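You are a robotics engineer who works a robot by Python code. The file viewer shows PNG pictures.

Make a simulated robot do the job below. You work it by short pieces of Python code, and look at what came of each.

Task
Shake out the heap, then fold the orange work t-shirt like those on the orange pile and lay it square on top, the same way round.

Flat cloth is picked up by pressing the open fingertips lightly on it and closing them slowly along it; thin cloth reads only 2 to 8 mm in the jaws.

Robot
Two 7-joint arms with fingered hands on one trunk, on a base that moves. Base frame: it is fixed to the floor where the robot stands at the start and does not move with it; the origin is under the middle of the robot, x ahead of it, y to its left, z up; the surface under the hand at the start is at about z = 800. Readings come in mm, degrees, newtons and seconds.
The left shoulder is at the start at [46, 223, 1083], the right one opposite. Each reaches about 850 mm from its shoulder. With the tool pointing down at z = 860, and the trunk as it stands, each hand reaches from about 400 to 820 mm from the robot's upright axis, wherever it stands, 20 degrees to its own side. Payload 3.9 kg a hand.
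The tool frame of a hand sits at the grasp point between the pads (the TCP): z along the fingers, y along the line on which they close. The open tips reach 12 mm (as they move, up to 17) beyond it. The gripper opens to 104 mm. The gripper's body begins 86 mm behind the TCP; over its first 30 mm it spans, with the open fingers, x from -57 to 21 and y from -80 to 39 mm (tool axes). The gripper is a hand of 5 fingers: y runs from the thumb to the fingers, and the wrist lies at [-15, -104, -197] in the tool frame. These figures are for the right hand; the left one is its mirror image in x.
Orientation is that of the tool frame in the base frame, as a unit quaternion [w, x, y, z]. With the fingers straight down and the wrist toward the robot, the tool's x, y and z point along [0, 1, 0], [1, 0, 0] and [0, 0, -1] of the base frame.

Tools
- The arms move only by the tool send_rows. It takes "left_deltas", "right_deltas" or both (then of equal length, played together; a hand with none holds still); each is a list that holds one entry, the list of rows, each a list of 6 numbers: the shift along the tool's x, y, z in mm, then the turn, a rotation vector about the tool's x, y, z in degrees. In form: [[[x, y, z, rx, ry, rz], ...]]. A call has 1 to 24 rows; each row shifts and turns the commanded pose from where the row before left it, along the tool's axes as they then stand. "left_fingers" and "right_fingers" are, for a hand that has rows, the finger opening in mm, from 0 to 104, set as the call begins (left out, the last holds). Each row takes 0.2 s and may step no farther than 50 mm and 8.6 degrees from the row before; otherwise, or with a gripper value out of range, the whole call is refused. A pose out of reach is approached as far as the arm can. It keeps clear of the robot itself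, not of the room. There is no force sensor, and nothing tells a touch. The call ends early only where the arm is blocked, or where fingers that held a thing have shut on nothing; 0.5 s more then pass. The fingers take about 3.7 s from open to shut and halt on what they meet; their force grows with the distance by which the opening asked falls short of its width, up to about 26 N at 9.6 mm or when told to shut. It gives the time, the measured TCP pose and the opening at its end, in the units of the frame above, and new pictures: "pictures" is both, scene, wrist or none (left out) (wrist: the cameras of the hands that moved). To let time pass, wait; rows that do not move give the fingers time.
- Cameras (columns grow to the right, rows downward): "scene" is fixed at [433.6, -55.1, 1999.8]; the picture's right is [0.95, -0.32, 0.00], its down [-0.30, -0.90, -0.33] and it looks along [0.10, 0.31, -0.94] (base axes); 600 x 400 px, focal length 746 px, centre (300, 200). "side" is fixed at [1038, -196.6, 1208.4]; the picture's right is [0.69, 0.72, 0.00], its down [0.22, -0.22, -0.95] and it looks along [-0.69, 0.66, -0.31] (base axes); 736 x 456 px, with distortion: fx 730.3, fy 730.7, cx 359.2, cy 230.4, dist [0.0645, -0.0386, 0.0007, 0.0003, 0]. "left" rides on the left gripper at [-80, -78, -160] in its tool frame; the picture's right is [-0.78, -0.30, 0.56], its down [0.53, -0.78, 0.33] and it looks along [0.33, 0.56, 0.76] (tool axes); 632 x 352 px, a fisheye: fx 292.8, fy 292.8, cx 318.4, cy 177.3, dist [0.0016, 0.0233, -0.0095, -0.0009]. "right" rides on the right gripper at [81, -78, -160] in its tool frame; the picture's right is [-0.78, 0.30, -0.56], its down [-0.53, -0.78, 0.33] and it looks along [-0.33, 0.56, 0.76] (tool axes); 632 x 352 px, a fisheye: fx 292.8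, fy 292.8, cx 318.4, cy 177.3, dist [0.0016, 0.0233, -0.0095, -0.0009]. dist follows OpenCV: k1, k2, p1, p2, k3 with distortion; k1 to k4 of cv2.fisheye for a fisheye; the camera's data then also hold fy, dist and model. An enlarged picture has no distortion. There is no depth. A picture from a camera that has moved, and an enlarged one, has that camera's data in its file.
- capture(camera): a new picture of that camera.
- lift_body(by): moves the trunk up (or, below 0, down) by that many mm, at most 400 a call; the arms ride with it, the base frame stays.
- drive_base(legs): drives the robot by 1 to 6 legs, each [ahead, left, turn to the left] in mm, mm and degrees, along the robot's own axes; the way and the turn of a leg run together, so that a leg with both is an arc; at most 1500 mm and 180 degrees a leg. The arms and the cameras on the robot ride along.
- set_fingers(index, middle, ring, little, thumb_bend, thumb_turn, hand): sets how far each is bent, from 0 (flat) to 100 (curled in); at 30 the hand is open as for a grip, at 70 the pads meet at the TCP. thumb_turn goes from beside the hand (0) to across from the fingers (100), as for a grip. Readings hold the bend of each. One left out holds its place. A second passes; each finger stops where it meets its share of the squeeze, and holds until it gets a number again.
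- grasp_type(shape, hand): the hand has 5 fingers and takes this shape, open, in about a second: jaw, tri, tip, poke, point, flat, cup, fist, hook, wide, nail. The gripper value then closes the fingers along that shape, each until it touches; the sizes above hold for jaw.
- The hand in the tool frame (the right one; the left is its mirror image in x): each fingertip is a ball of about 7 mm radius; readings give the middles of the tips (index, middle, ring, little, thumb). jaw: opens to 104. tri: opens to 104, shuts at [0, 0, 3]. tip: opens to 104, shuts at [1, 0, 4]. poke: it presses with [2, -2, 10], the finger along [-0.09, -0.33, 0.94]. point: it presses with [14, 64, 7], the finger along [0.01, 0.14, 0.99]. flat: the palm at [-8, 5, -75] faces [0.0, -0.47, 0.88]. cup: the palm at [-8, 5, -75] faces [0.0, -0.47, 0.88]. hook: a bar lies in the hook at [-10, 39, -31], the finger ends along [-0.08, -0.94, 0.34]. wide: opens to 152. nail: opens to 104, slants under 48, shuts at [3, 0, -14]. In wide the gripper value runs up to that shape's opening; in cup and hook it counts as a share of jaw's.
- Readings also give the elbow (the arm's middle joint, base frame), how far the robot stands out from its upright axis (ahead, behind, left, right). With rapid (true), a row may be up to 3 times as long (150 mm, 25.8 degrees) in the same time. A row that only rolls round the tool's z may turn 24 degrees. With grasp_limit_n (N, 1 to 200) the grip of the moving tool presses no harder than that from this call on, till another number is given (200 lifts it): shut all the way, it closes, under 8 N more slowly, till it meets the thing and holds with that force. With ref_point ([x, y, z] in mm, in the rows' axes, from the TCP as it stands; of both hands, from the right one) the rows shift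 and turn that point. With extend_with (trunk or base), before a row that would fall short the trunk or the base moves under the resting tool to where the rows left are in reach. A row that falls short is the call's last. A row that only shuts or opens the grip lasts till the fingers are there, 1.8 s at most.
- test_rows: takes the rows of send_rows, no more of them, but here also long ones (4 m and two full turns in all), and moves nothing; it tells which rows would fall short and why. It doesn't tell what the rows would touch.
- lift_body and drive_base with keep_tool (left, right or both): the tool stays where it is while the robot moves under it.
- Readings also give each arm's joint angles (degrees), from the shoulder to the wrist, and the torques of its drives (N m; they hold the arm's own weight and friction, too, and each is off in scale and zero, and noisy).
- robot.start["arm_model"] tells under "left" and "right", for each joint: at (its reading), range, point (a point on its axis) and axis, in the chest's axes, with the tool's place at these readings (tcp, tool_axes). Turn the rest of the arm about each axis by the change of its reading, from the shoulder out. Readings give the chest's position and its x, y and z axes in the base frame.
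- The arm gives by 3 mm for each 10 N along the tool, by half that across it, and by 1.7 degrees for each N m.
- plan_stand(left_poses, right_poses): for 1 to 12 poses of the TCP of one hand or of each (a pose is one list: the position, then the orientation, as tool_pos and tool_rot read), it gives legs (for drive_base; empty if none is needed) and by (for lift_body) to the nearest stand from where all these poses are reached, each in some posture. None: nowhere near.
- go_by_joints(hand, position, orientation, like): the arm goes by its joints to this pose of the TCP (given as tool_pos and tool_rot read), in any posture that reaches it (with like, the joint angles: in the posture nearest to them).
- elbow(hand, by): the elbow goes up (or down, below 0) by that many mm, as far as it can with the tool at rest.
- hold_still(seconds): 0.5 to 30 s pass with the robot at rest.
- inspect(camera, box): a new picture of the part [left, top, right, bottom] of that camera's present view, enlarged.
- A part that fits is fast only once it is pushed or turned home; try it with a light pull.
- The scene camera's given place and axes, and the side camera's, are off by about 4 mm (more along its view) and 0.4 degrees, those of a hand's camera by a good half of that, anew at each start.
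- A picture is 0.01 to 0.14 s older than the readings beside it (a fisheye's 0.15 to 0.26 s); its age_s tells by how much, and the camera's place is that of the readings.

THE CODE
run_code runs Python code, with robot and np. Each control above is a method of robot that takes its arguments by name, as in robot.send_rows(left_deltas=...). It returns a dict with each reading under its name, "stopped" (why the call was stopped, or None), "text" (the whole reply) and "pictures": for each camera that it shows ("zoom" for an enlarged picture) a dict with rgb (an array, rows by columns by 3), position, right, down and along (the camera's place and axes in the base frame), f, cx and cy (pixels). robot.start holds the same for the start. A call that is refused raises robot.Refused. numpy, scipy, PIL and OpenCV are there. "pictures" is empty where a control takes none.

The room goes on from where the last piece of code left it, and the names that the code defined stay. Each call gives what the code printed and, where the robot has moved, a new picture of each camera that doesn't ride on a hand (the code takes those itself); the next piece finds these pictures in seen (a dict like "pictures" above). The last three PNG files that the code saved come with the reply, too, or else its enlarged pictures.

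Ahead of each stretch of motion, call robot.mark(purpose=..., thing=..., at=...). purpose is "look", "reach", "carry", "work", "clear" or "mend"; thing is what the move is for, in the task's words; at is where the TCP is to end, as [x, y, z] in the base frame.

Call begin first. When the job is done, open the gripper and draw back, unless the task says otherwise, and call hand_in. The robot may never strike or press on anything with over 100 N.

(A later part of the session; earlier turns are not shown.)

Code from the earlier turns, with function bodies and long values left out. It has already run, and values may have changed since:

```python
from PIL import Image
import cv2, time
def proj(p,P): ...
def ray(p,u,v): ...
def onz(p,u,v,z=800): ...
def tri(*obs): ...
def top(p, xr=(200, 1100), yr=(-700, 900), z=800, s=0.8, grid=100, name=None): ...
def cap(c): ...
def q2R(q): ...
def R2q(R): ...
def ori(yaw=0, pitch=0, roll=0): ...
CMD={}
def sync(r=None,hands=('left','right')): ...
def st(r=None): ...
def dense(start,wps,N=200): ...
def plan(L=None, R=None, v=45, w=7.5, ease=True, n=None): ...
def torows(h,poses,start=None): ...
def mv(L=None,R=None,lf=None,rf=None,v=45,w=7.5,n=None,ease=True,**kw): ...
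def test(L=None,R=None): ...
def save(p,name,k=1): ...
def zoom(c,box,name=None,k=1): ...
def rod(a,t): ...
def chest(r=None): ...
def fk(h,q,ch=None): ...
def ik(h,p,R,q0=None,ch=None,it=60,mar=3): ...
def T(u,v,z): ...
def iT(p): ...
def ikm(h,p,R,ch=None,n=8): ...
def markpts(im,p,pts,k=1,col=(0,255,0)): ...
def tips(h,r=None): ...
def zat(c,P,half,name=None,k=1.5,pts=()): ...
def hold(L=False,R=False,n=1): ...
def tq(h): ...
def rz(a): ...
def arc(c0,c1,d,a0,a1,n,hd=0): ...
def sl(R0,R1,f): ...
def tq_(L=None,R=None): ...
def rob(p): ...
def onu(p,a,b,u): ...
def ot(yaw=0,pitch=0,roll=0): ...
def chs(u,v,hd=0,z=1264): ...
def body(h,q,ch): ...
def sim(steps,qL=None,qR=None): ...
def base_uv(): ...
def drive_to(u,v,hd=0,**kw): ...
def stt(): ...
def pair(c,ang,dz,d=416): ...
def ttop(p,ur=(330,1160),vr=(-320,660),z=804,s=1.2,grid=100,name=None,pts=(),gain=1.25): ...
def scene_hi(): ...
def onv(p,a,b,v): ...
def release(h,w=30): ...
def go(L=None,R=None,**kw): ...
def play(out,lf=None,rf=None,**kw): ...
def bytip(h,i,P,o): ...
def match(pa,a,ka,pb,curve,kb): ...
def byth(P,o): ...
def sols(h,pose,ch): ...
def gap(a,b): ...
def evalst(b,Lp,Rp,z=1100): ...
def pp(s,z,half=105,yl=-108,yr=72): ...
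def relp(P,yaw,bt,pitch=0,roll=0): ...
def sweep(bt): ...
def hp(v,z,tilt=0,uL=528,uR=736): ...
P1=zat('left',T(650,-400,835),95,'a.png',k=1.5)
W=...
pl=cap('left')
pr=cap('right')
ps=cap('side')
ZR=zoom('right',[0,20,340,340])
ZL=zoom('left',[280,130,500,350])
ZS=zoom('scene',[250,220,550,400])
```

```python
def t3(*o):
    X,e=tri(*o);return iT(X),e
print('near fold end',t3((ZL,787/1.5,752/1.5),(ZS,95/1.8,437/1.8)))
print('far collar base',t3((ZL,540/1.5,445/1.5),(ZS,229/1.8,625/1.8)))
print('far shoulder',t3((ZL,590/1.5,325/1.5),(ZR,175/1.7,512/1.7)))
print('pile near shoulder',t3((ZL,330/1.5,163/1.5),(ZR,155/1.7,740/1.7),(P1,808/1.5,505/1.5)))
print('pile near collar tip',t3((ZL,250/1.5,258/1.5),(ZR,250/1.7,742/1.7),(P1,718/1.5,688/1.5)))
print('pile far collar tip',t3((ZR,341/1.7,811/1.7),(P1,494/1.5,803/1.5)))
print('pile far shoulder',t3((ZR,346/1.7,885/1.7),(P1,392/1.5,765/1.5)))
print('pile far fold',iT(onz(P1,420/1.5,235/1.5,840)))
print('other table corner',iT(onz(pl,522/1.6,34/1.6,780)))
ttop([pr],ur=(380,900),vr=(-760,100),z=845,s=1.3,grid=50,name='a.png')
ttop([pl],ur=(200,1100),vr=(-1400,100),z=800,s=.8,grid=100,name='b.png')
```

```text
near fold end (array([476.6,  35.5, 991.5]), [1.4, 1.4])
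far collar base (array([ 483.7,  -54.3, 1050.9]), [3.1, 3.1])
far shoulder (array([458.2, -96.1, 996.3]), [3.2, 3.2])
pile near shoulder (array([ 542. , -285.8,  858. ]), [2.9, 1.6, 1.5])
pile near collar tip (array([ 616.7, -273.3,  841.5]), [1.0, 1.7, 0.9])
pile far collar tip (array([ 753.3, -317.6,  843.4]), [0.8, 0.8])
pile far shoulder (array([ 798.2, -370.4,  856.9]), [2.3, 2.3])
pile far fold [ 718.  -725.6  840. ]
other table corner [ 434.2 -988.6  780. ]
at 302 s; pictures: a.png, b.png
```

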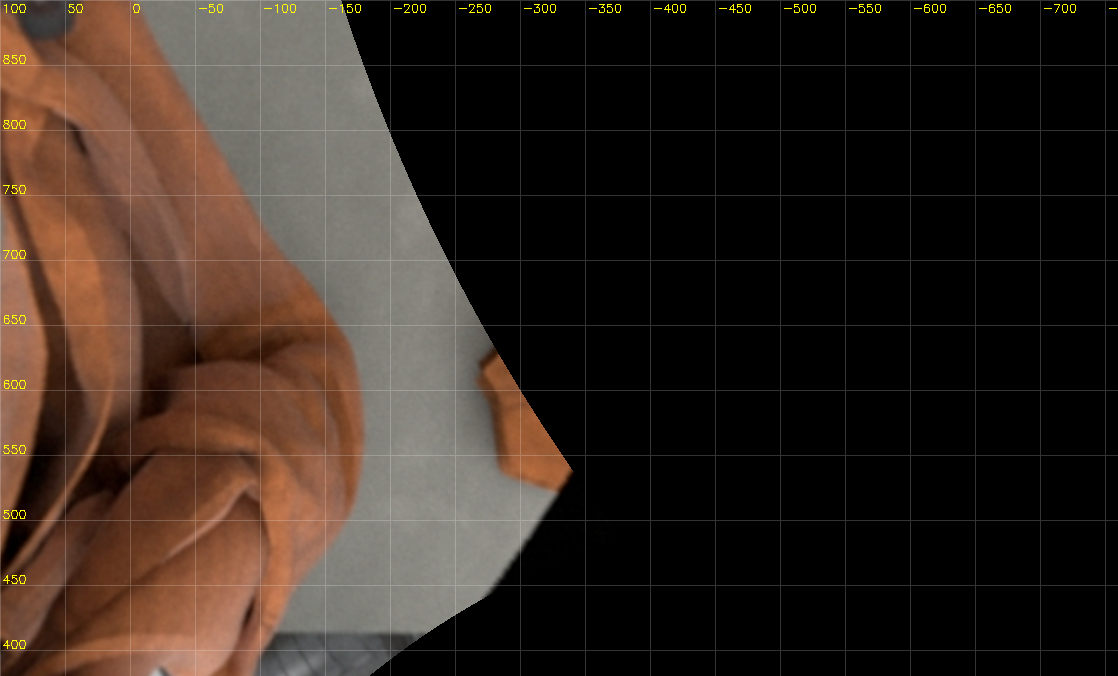

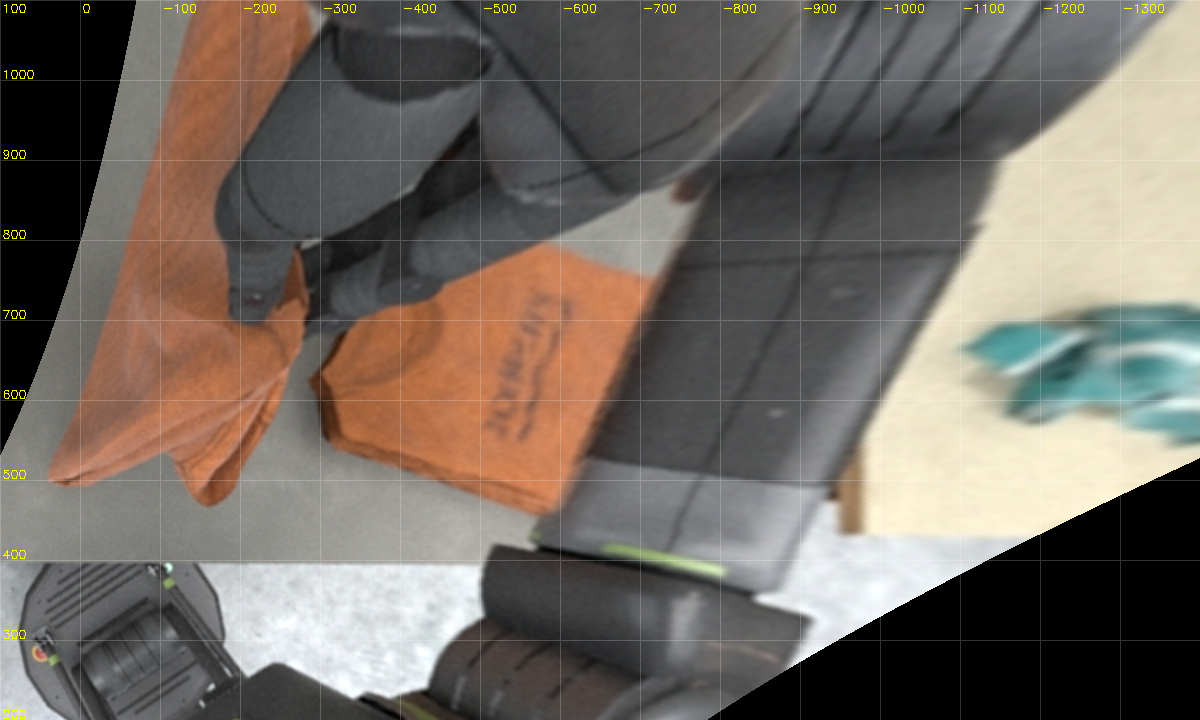

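```python
def hq(v,z,tilt,uL=520,uR=733): return (T(uL,v,z),ot(-90,tilt)),(T(uR,v,z),ot(90,-tilt))
W=[hq(30,1100,3),hq(140,975,6),hq(215,875,9),hq(230,850,10)]
print(tq_([w[0] for w in W],[w[1] for w in W]))
robot.mark(purpose='mend',thing='folded orange t-shirt (far shoulder slipped from the pinch): lay it on the table',at=T(520,350,850).tolist())
r=go([w[0] for w in W],[w[1] for w in W],v=28);stt()
SH=scene_hi();ttop(SH,ur=(380,860),vr=(-220,400),z=815,s=1.8,grid=50,name='a.png')
pl=cap('left');pr=cap('right')
Image.fromarray(np.vstack([cv2.resize(p['rgb'],None,fx=1.6,fy=1.6,interpolation=cv2.INTER_CUBIC) for p in (pl,pr)])).save('b.png')
```

```text
every row is in reach
t 307.1 None base [ 166.9 -107.7   33.8] chest z 1101.2
  left [520.9 229.2 849.6] w 0.0 elb [ 232.  382. 1046.] q [86, 31, -85, 72, 128, -83, -87] err [ 1.  -0.6 -0.4]
  right [734.4 229.6 849.4] w 0.0 elb [ 605. -108. 1044.] q [86, 7, -68, 42, 79, -70, -26] err [ 1.5 -0.1 -0.6]
at 308 s; pictures: scene, side, a.png, b.png
```

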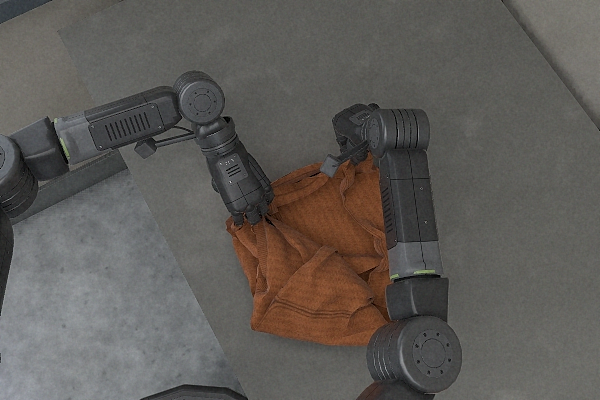

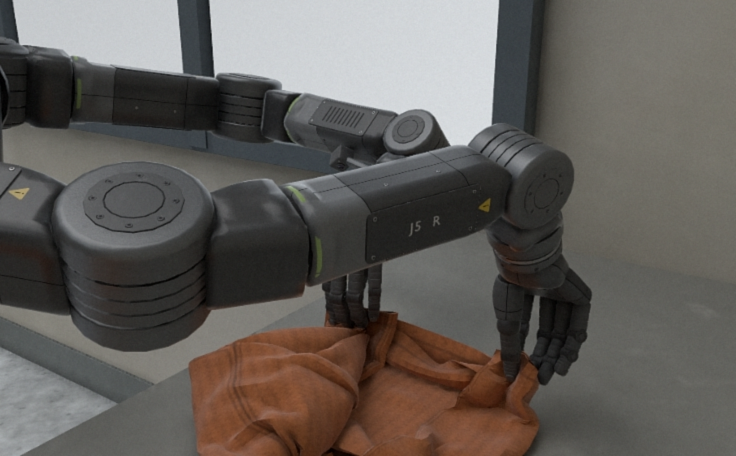

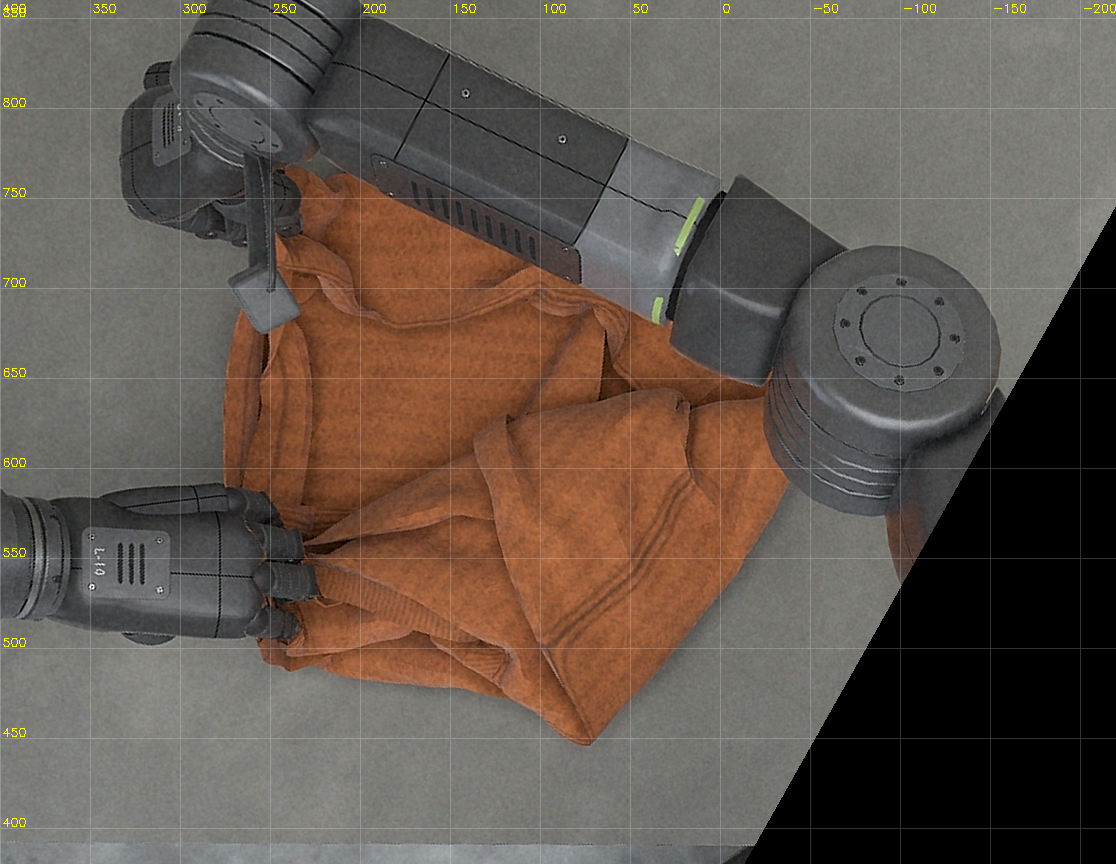

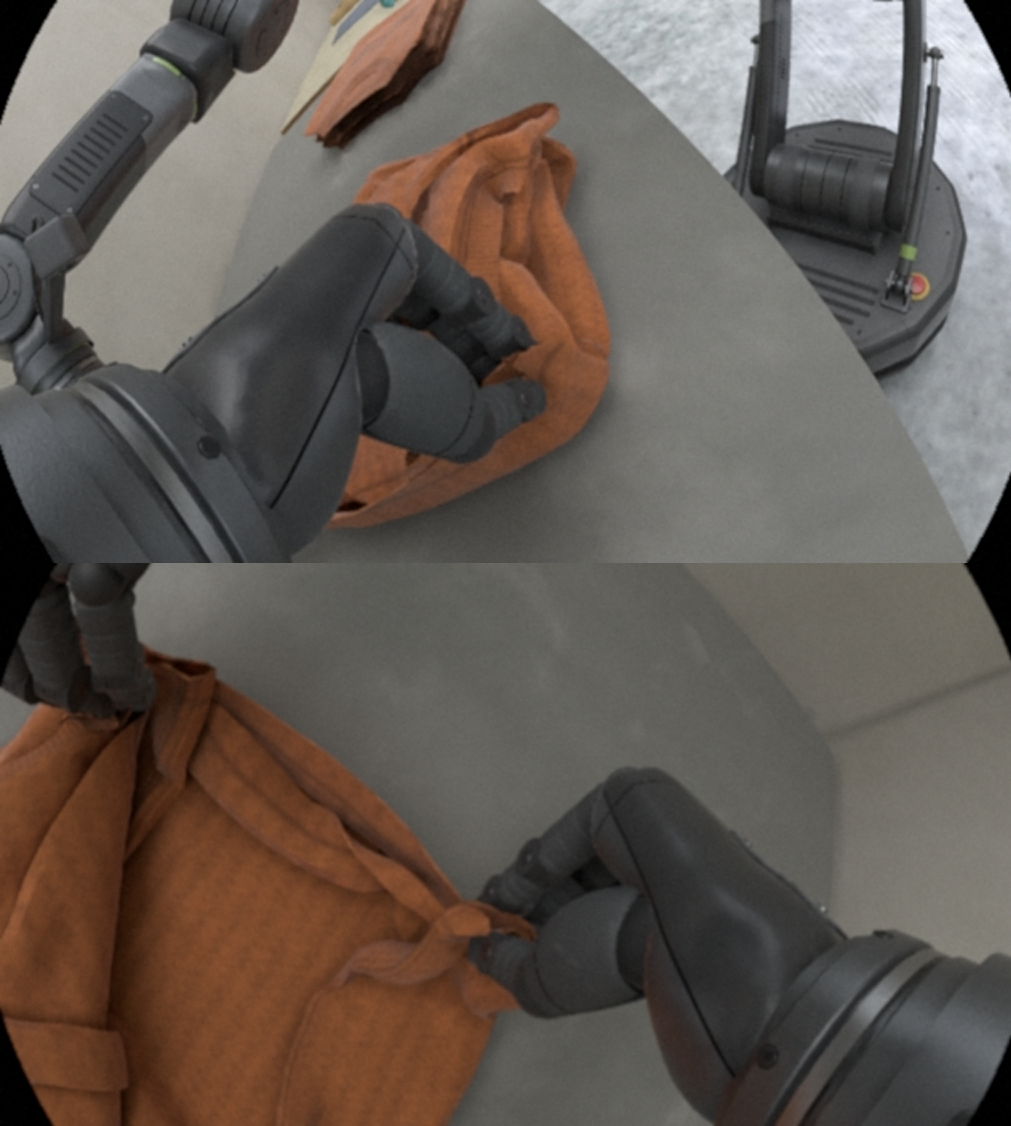

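```python
r=drive_to(167,22,34);stt()
SH=scene_hi();ttop(SH,ur=(380,860),vr=(-150,470),z=815,s=1.8,grid=50,name='a.png')
pl=cap('left');pr=cap('right')
Image.fromarray(np.vstack([cv2.resize(p['rgb'],None,fx=1.6,fy=1.6,interpolation=cv2.INTER_CUBIC) for p in (pl,pr)])).save('b.png')
Z1=zat('side',T(600,200,830),190,'c.png',k=1.5)
```

```text
base [169.2  16.4  34.5] None 310.5
t 310.5 None base [169.2  16.4  34.5] chest z 1101.2
  left [519.5 361.3 849.8] w 0.0 elb [ 230.  512. 1046.] q [86, 31, -85, 72, 128, -83, -87] err [0. 0. 0.]
  right [732.8 363.5 849.8] w 0.0 elb [ 606.   25. 1044.] q [86, 7, -68, 41, 79, -70, -26] err [0. 0. 0.]
at 311 s; pictures: scene, side, a.png, b.png, c.png
```

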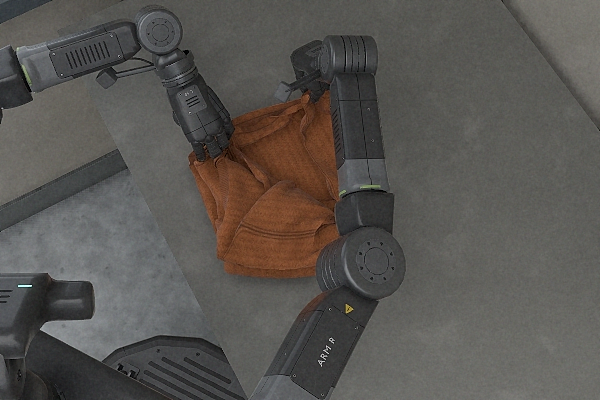

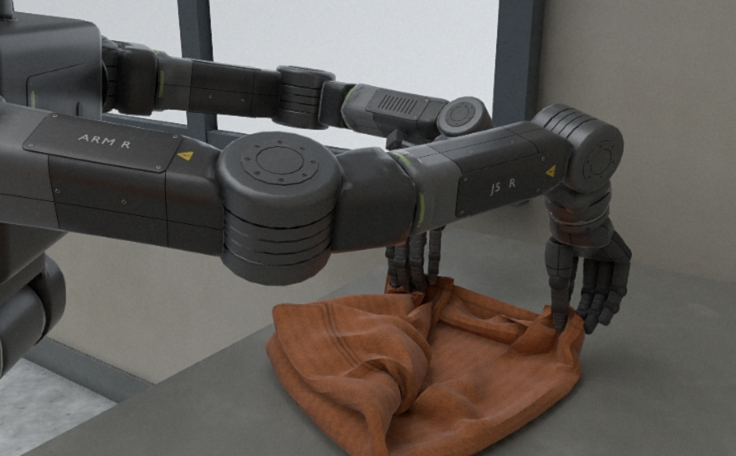

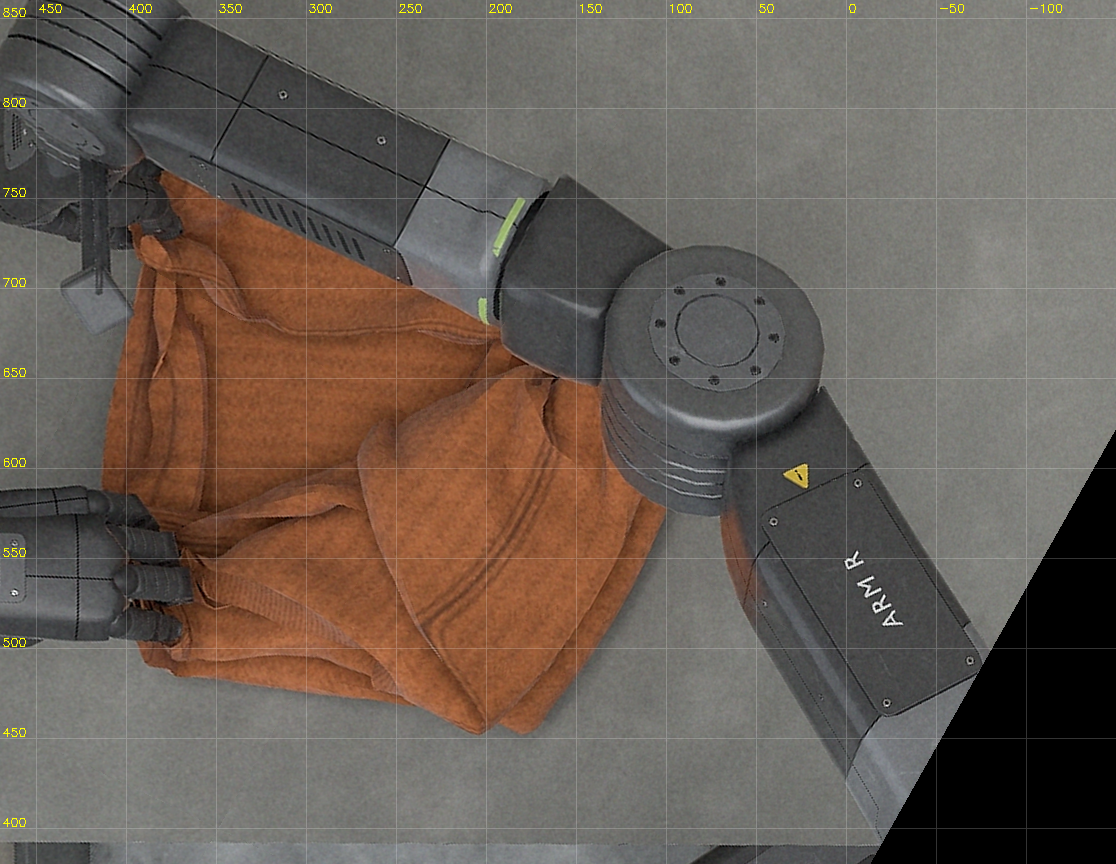

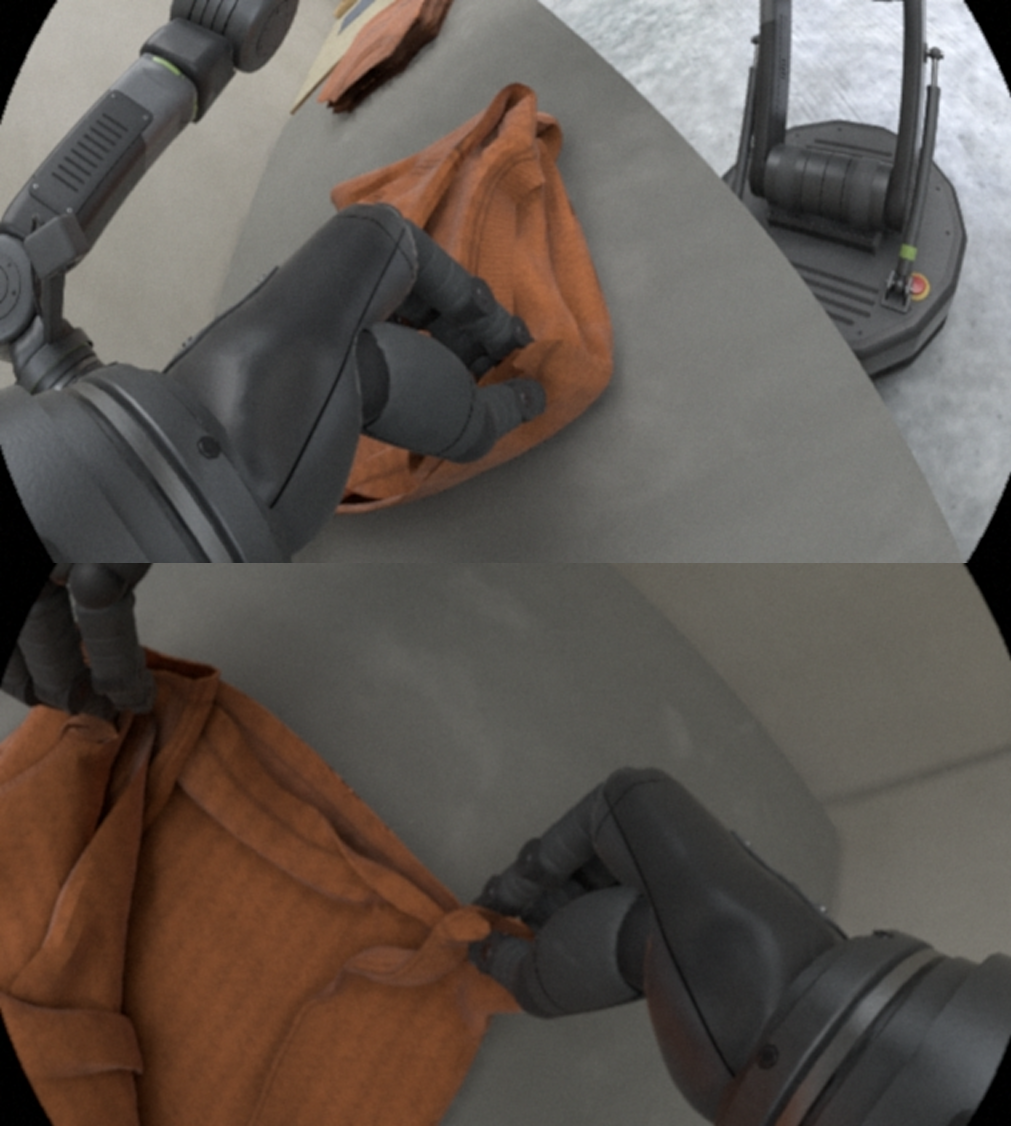

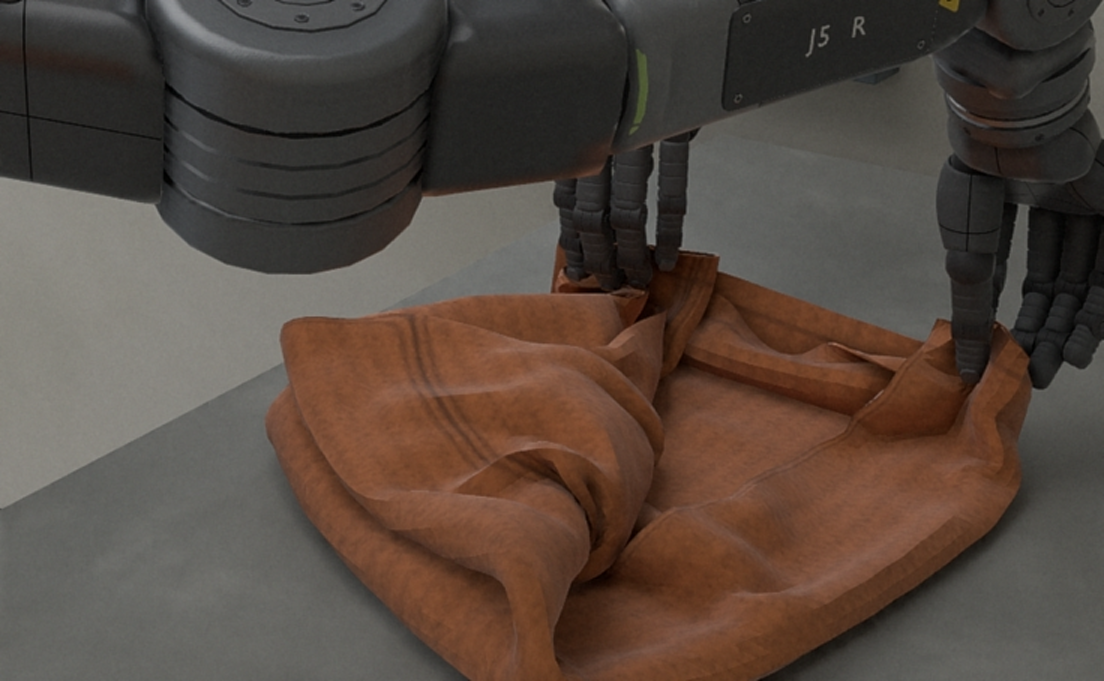

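```python
C0=T(455,195,865)
A1=zat('side',C0,65,'a.png',k=1.5)
A2=zat('left',C0,45,'b.png',k=1.5)
A3=zat('scene',C0,50,'c.png',k=1.5)
```

```text
at 311 s; pictures: a.png, b.png, c.png
```

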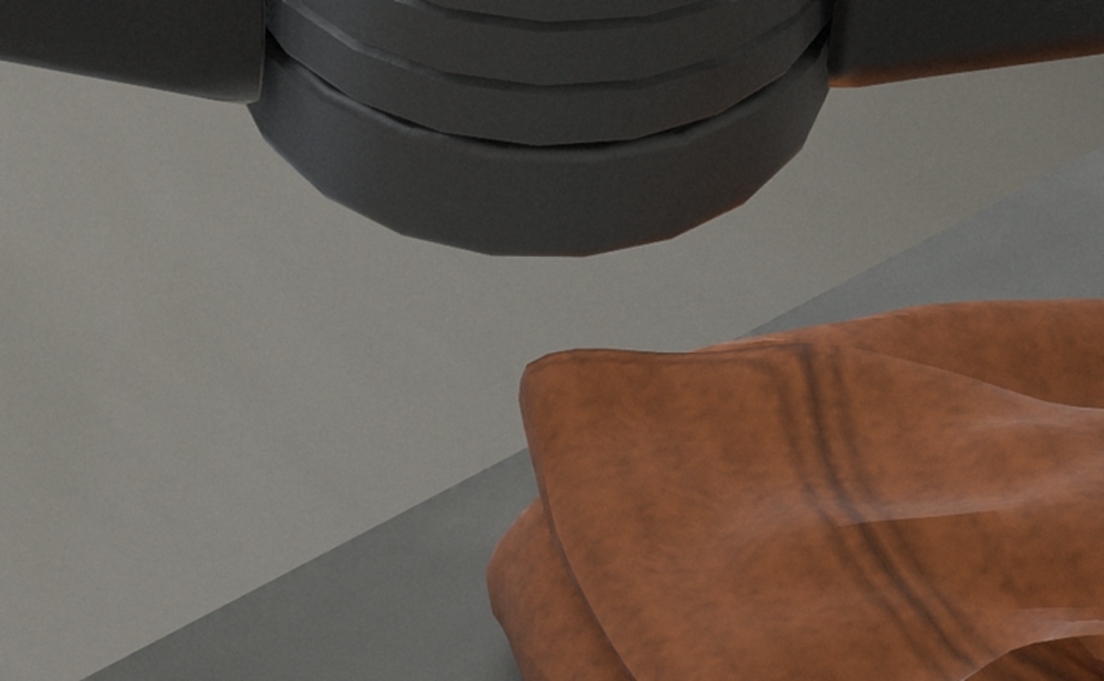

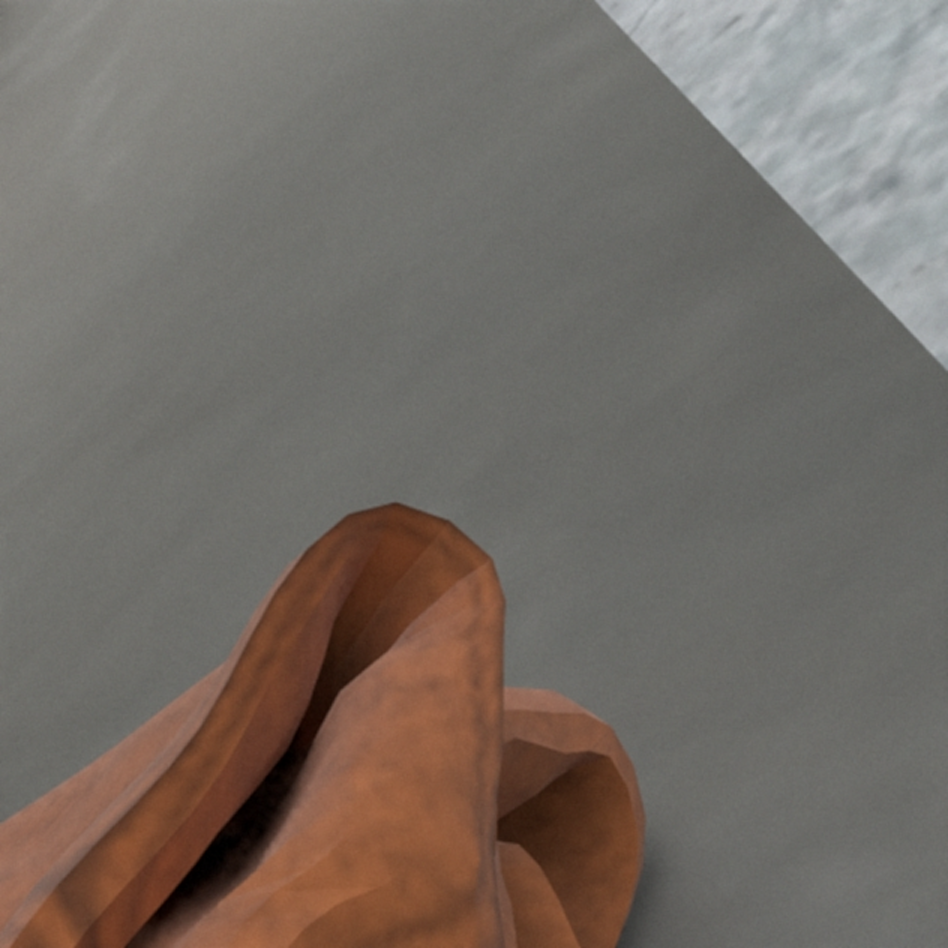

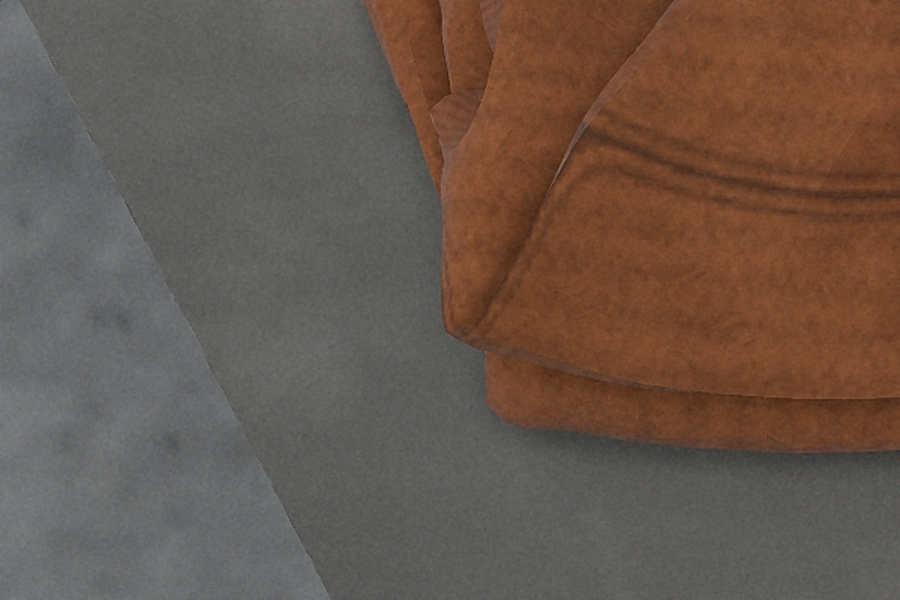

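```python
k=1.5
print('corner tip',t3((A1,525/k,375/k),(A2,490/k,560/k),(A3,448/k,330/k)))
print('corner top',t3((A1,570/k,350/k),(A2,395/k,505/k),(A3,478/k,335/k)))
print('armhole top',t3((A1,810/k,347/k),(A2,55/k,900/k),(A3,590/k,125/k)))
print('bulge',t3((A1,490/k,575/k),(A2,590/k,715/k),(A3,490/k,410/k)))
pl=cap('left')
Z5=zoom('left',[250,30,400,180]);Image.fromarray(cv2.resize(Z5['rgb'],None,fx=1.6,fy=1.6,interpolation=cv2.INTER_CUBIC)).save('a.png')
```

```text
corner tip (array([452.6, 190. , 858.3]), [2.0, 3.2, 1.8])
corner top (array([460.5, 186.4, 867.4]), [4.6, 0.8, 4.6])
armhole top (array([510.4, 216.7, 872.3]), [2.1, 2.4, 2.1])
bulge (array([455. , 172.8, 821.1]), [3.7, 4.2, 4.7])
at 311 s; pictures: a.png
```

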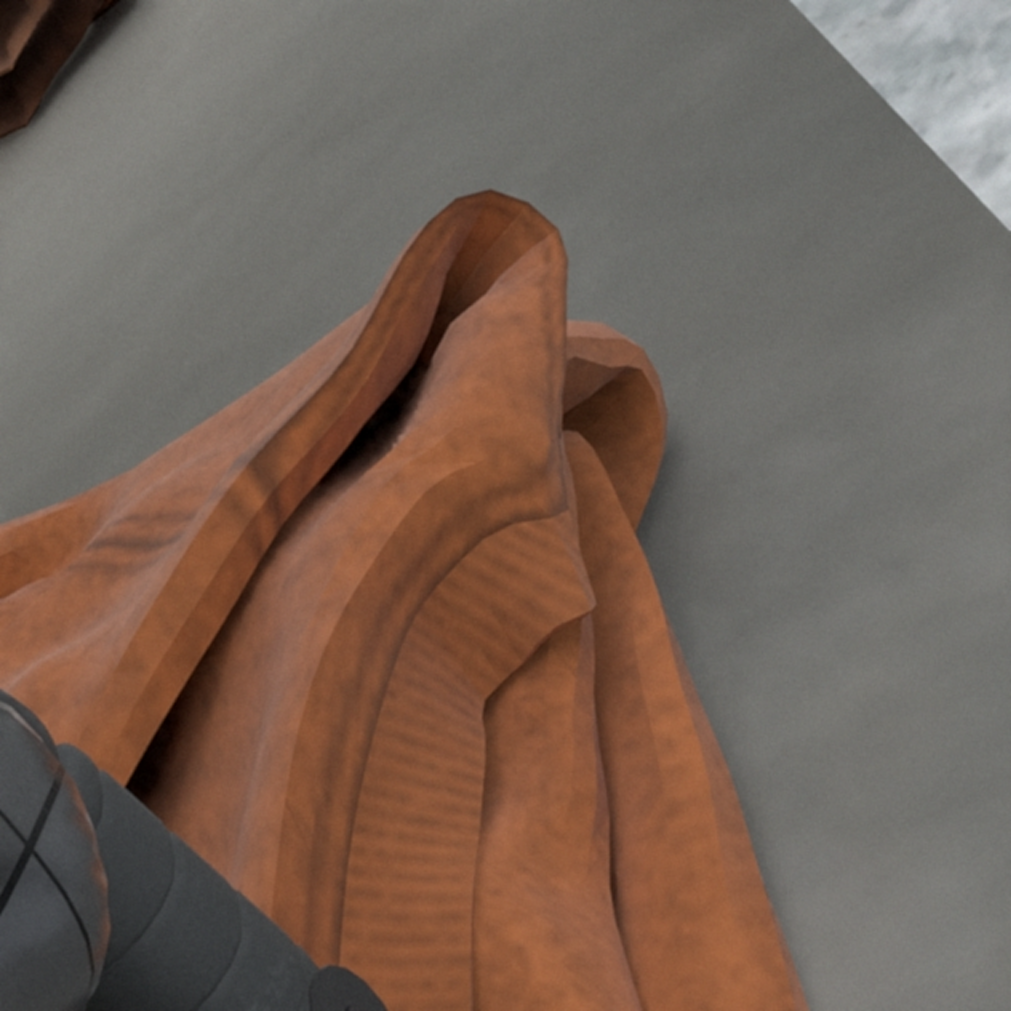

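```python
robot.mark(purpose='mend',thing='far hem corner of the orange t-shirt (set down and let go)',at=T(720,400,920).tolist())
r=go([(T(520,372,836),ot(-90,10))],[(T(735,376,828),ot(90,-6))],v=12)
r=mv(R=[(T(735,390,828),ot(90,-3))],n=5,ease=False,rf=30)
r=go(R=[(T(735,404,838),ot(88,0)),(T(728,400,885),ot(80,3))],v=[12,22]);stt()
SH=scene_hi();ttop(SH,ur=(380,860),vr=(-150,470),z=815,s=1.8,grid=50,name='a.png')
Z1=zat('side',T(620,260,830),170,'b.png',k=1.5)
Z3=zat('right',T(700,365,815),120,'c.png',k=1.4)
S1=(-60,150,5)
Lp=CMD['left']
for b in [(-60,150,5),(-40,130,10),(-30,100,15),(0,60,20)]:
    print(b,evalst(b,Lp,(T(470,190,855),ot(5,42))))
```

```text
t 314.3 None base [169.3  16.4  34.5] chest z 1101.2
  left [520.4 371.7 836. ] w 0.0 elb [ 231.  511. 1040.] q [84, 30, -85, 69, 128, -84, -90] err [ 0.4 -0.2  0. ]
  right [728.1 399.6 885. ] w 30.6 elb [6.150e+02 1.000e+00 1.033e+03] q [83, 11, -65, 55, 72, -60, -8] err [ 0.2 -0.4  0. ]
(-60, 150, 5) (144, 602, [79, 29, -64, 48, 114, -84, -83], [55, 20, -78, 113, -26, -87, 78])
(-40, 130, 10) (144, 586, [80, 25, -65, 45, 114, -86, -85], [54, 21, -79, 117, -28, -95, 80])
(-30, 100, 15) (144, 557, [82, 18, -66, 34, 113, -90, -92], [54, 20, -80, 117, -29, -101, 81])
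(0, 60, 20) (144, 557, [83, 15, -67, 30, 113, -94, -96], [55, 16, -83, 117, -31, -110, 82])
at 314 s; pictures: scene, side, a.png, b.png, c.png
```

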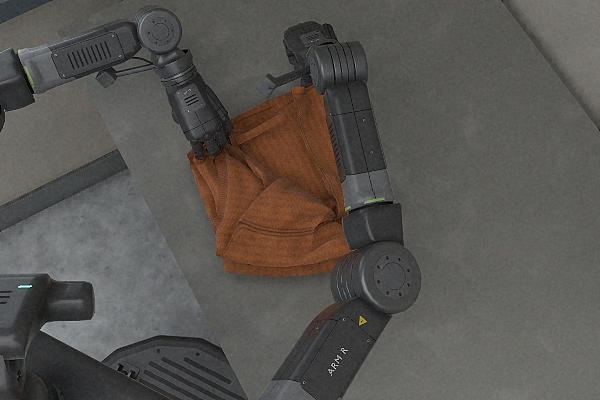

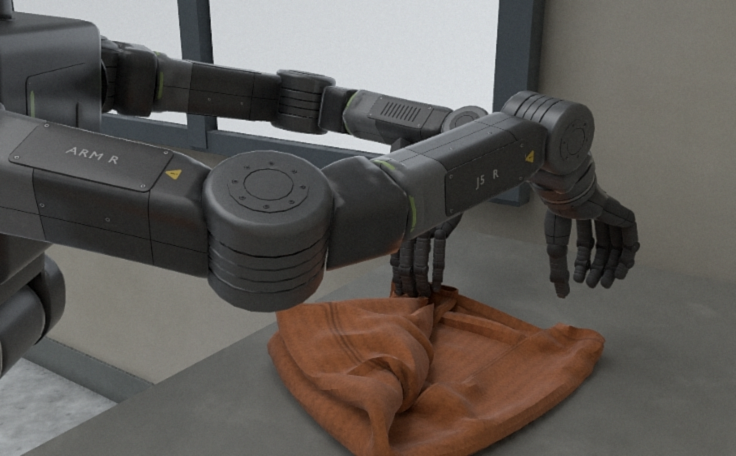

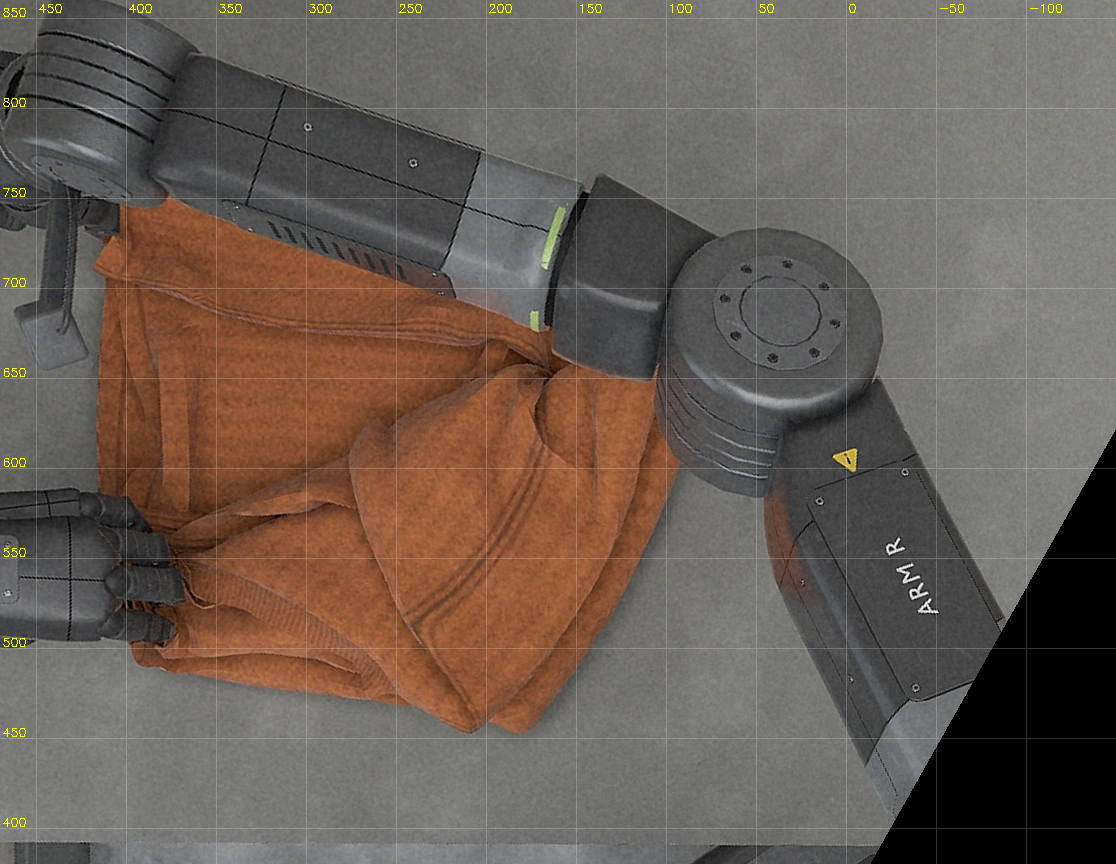

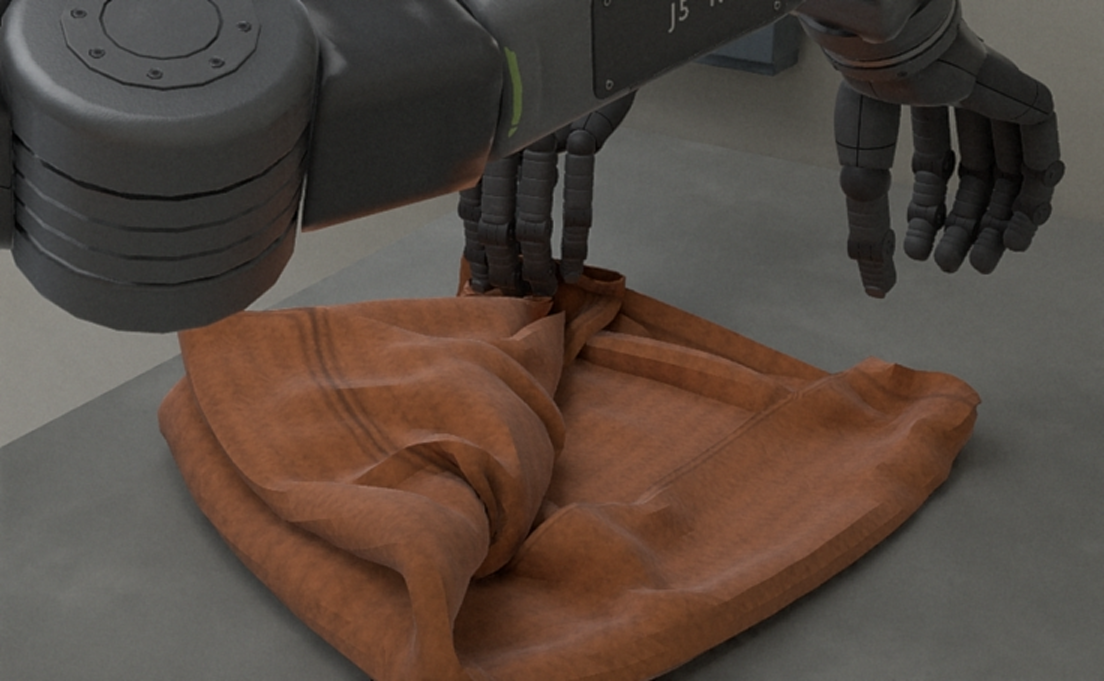

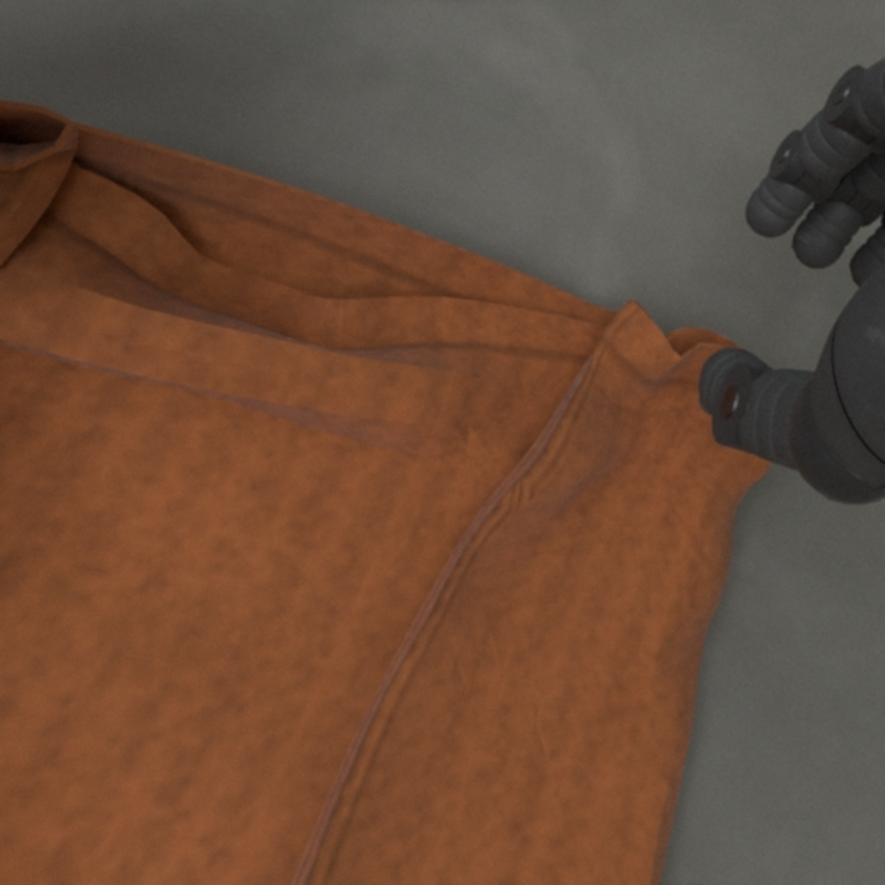

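```python
robot.mark(purpose='mend',thing='far shoulder corner of the orange t-shirt (reach for it)',at=T(470,195,855).tolist())
r=go(R=[(T(728,350,940),ot(68,10)),(T(712,210,955),ot(45,25))],v=45,w=8,rf=46)
r=drive_to(-60,150,5,keep_tool='left');stt()
C0=T(457,195,860)
A1=zat('side',C0,65,'a.png',k=1.5)
A2=zat('left',C0,45,'b.png',k=1.5)
A3=zat('scene',C0,50,'c.png',k=1.5)
print(tq_(R=[(T(440,150,930),ot(8,40)),(T(432,192,890),ot(5,42)),(T(470,195,855),ot(5,42))]))
```

```text
base [-65.3 162.9   4. ] None 322.8
t 322.8 None base [-65.3 162.9   4. ] chest z 1101.2
  left [523.1 365.7 835.9] w 0.0 elb [ 241.  550. 1043.] q [85, 30, -82, 47, 128, -78, -85] err [0. 0. 0.]
  right [504.   47.  953.7] w 44.6 elb [ 222. -283. 1010.] q [71, 49, -62, 122, 28, -70, 59] err [0. 0. 0.]
every row is in reach
at 323 s; pictures: scene, side, a.png, b.png, c.png
```

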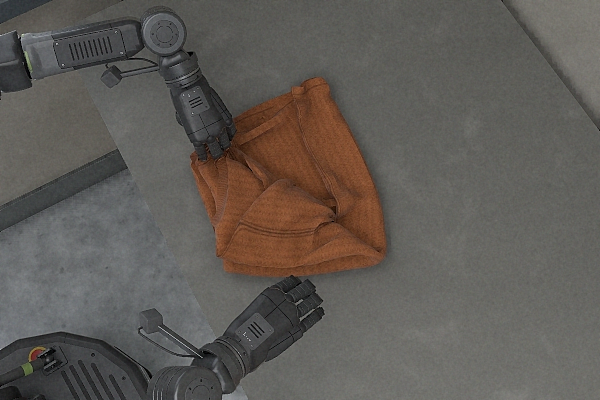

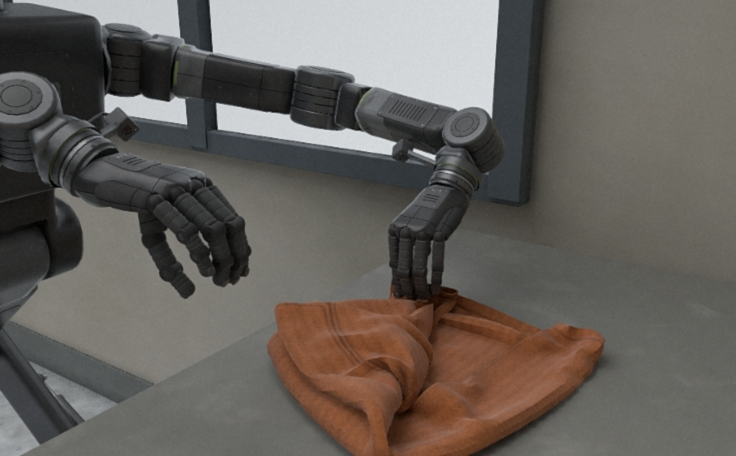

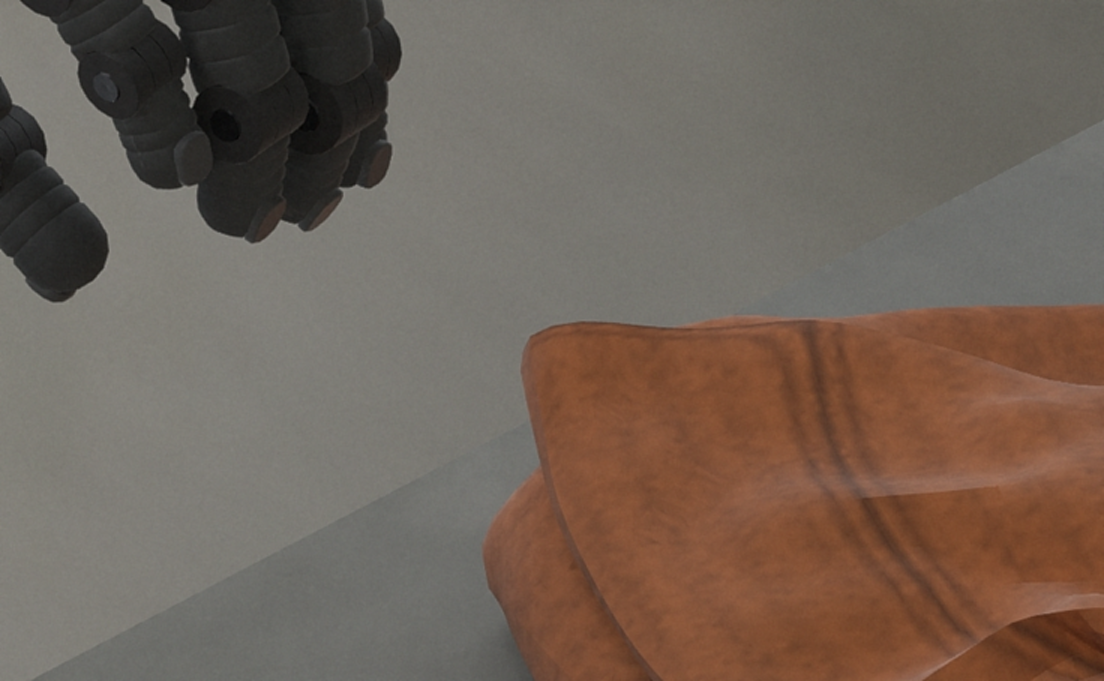

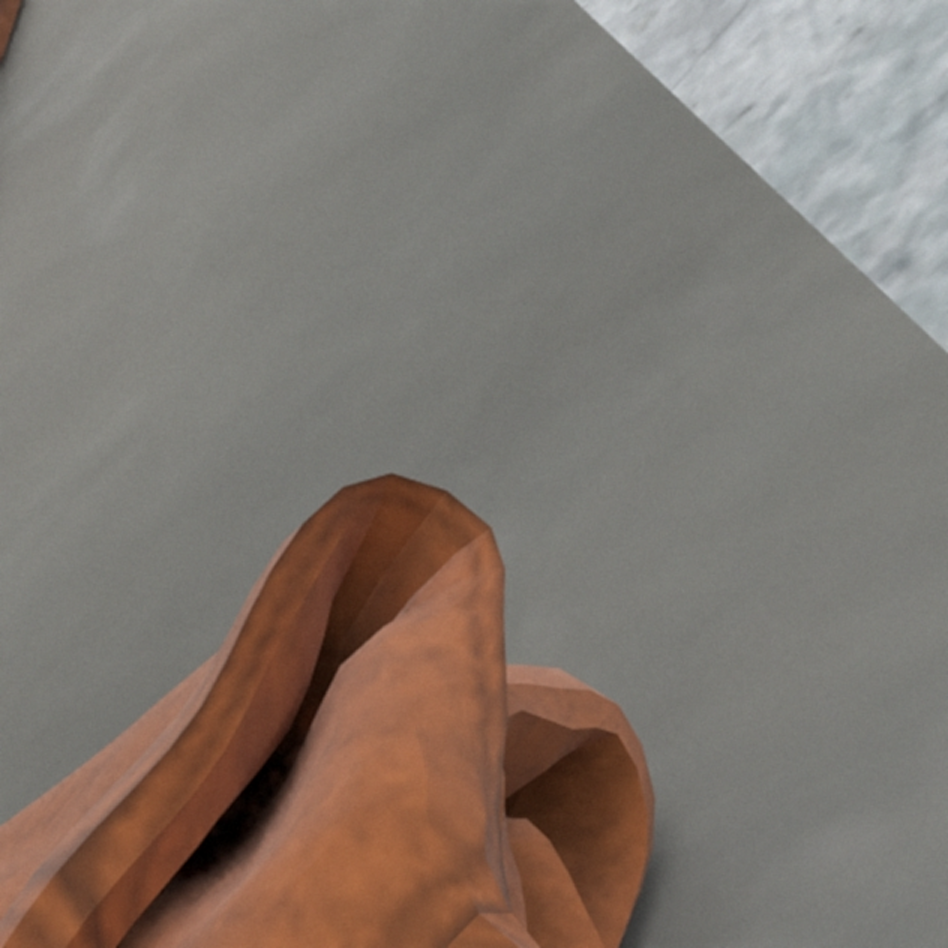

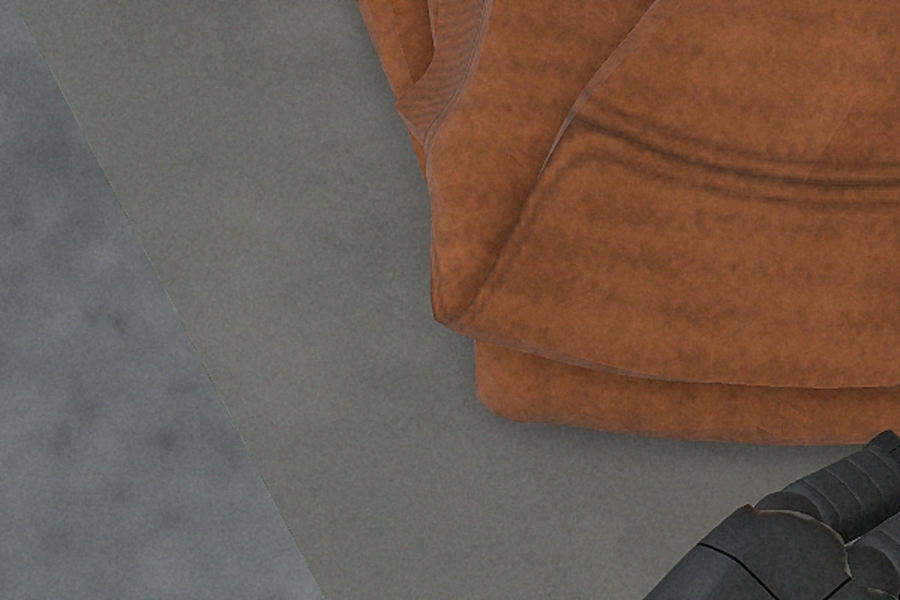

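```python
print('corner tip',t3((A1,524/k,365/k),(A2,490/k,530/k),(A3,437/k,315/k)))
print('corner top',t3((A1,575/k,323/k),(A2,392/k,476/k),(A3,465/k,322/k)))
oP=ot(5,45)
r=go(R=[(T(450,150,925),ot(8,40)),(T(443,191,890),oP)],v=[35,22]);stt()
A4=zat('right',T(462,192,858),70,'a.png',k=1.5,pts=[T(454,190,858),T(475,193,859)])
A1=zat('side',C0,75,'b.png',k=1.5)
```

```text
corner tip (array([453.3, 193.3, 856.4]), [3.0, 3.2, 2.8])
corner top (array([460.9, 190.7, 867.2]), [4.8, 0.8, 5.1])
t 325.2 None base [-65.2 162.7   4. ] chest z 1101.3
  left [522.8 366.5 835.8] w 0.0 elb [ 241.  550. 1043.] q [85, 30, -82, 47, 128, -78, -85] err [-0.4  0.7 -0.1]
  right [442.6 191.  890.5] w 45.0 elb [ 250. -141.  907.] q [58, 20, -82, 120, -27, -94, 79] err [-0.4 -0.1  0.5]
at 325 s; pictures: scene, side, a.png, b.png
```

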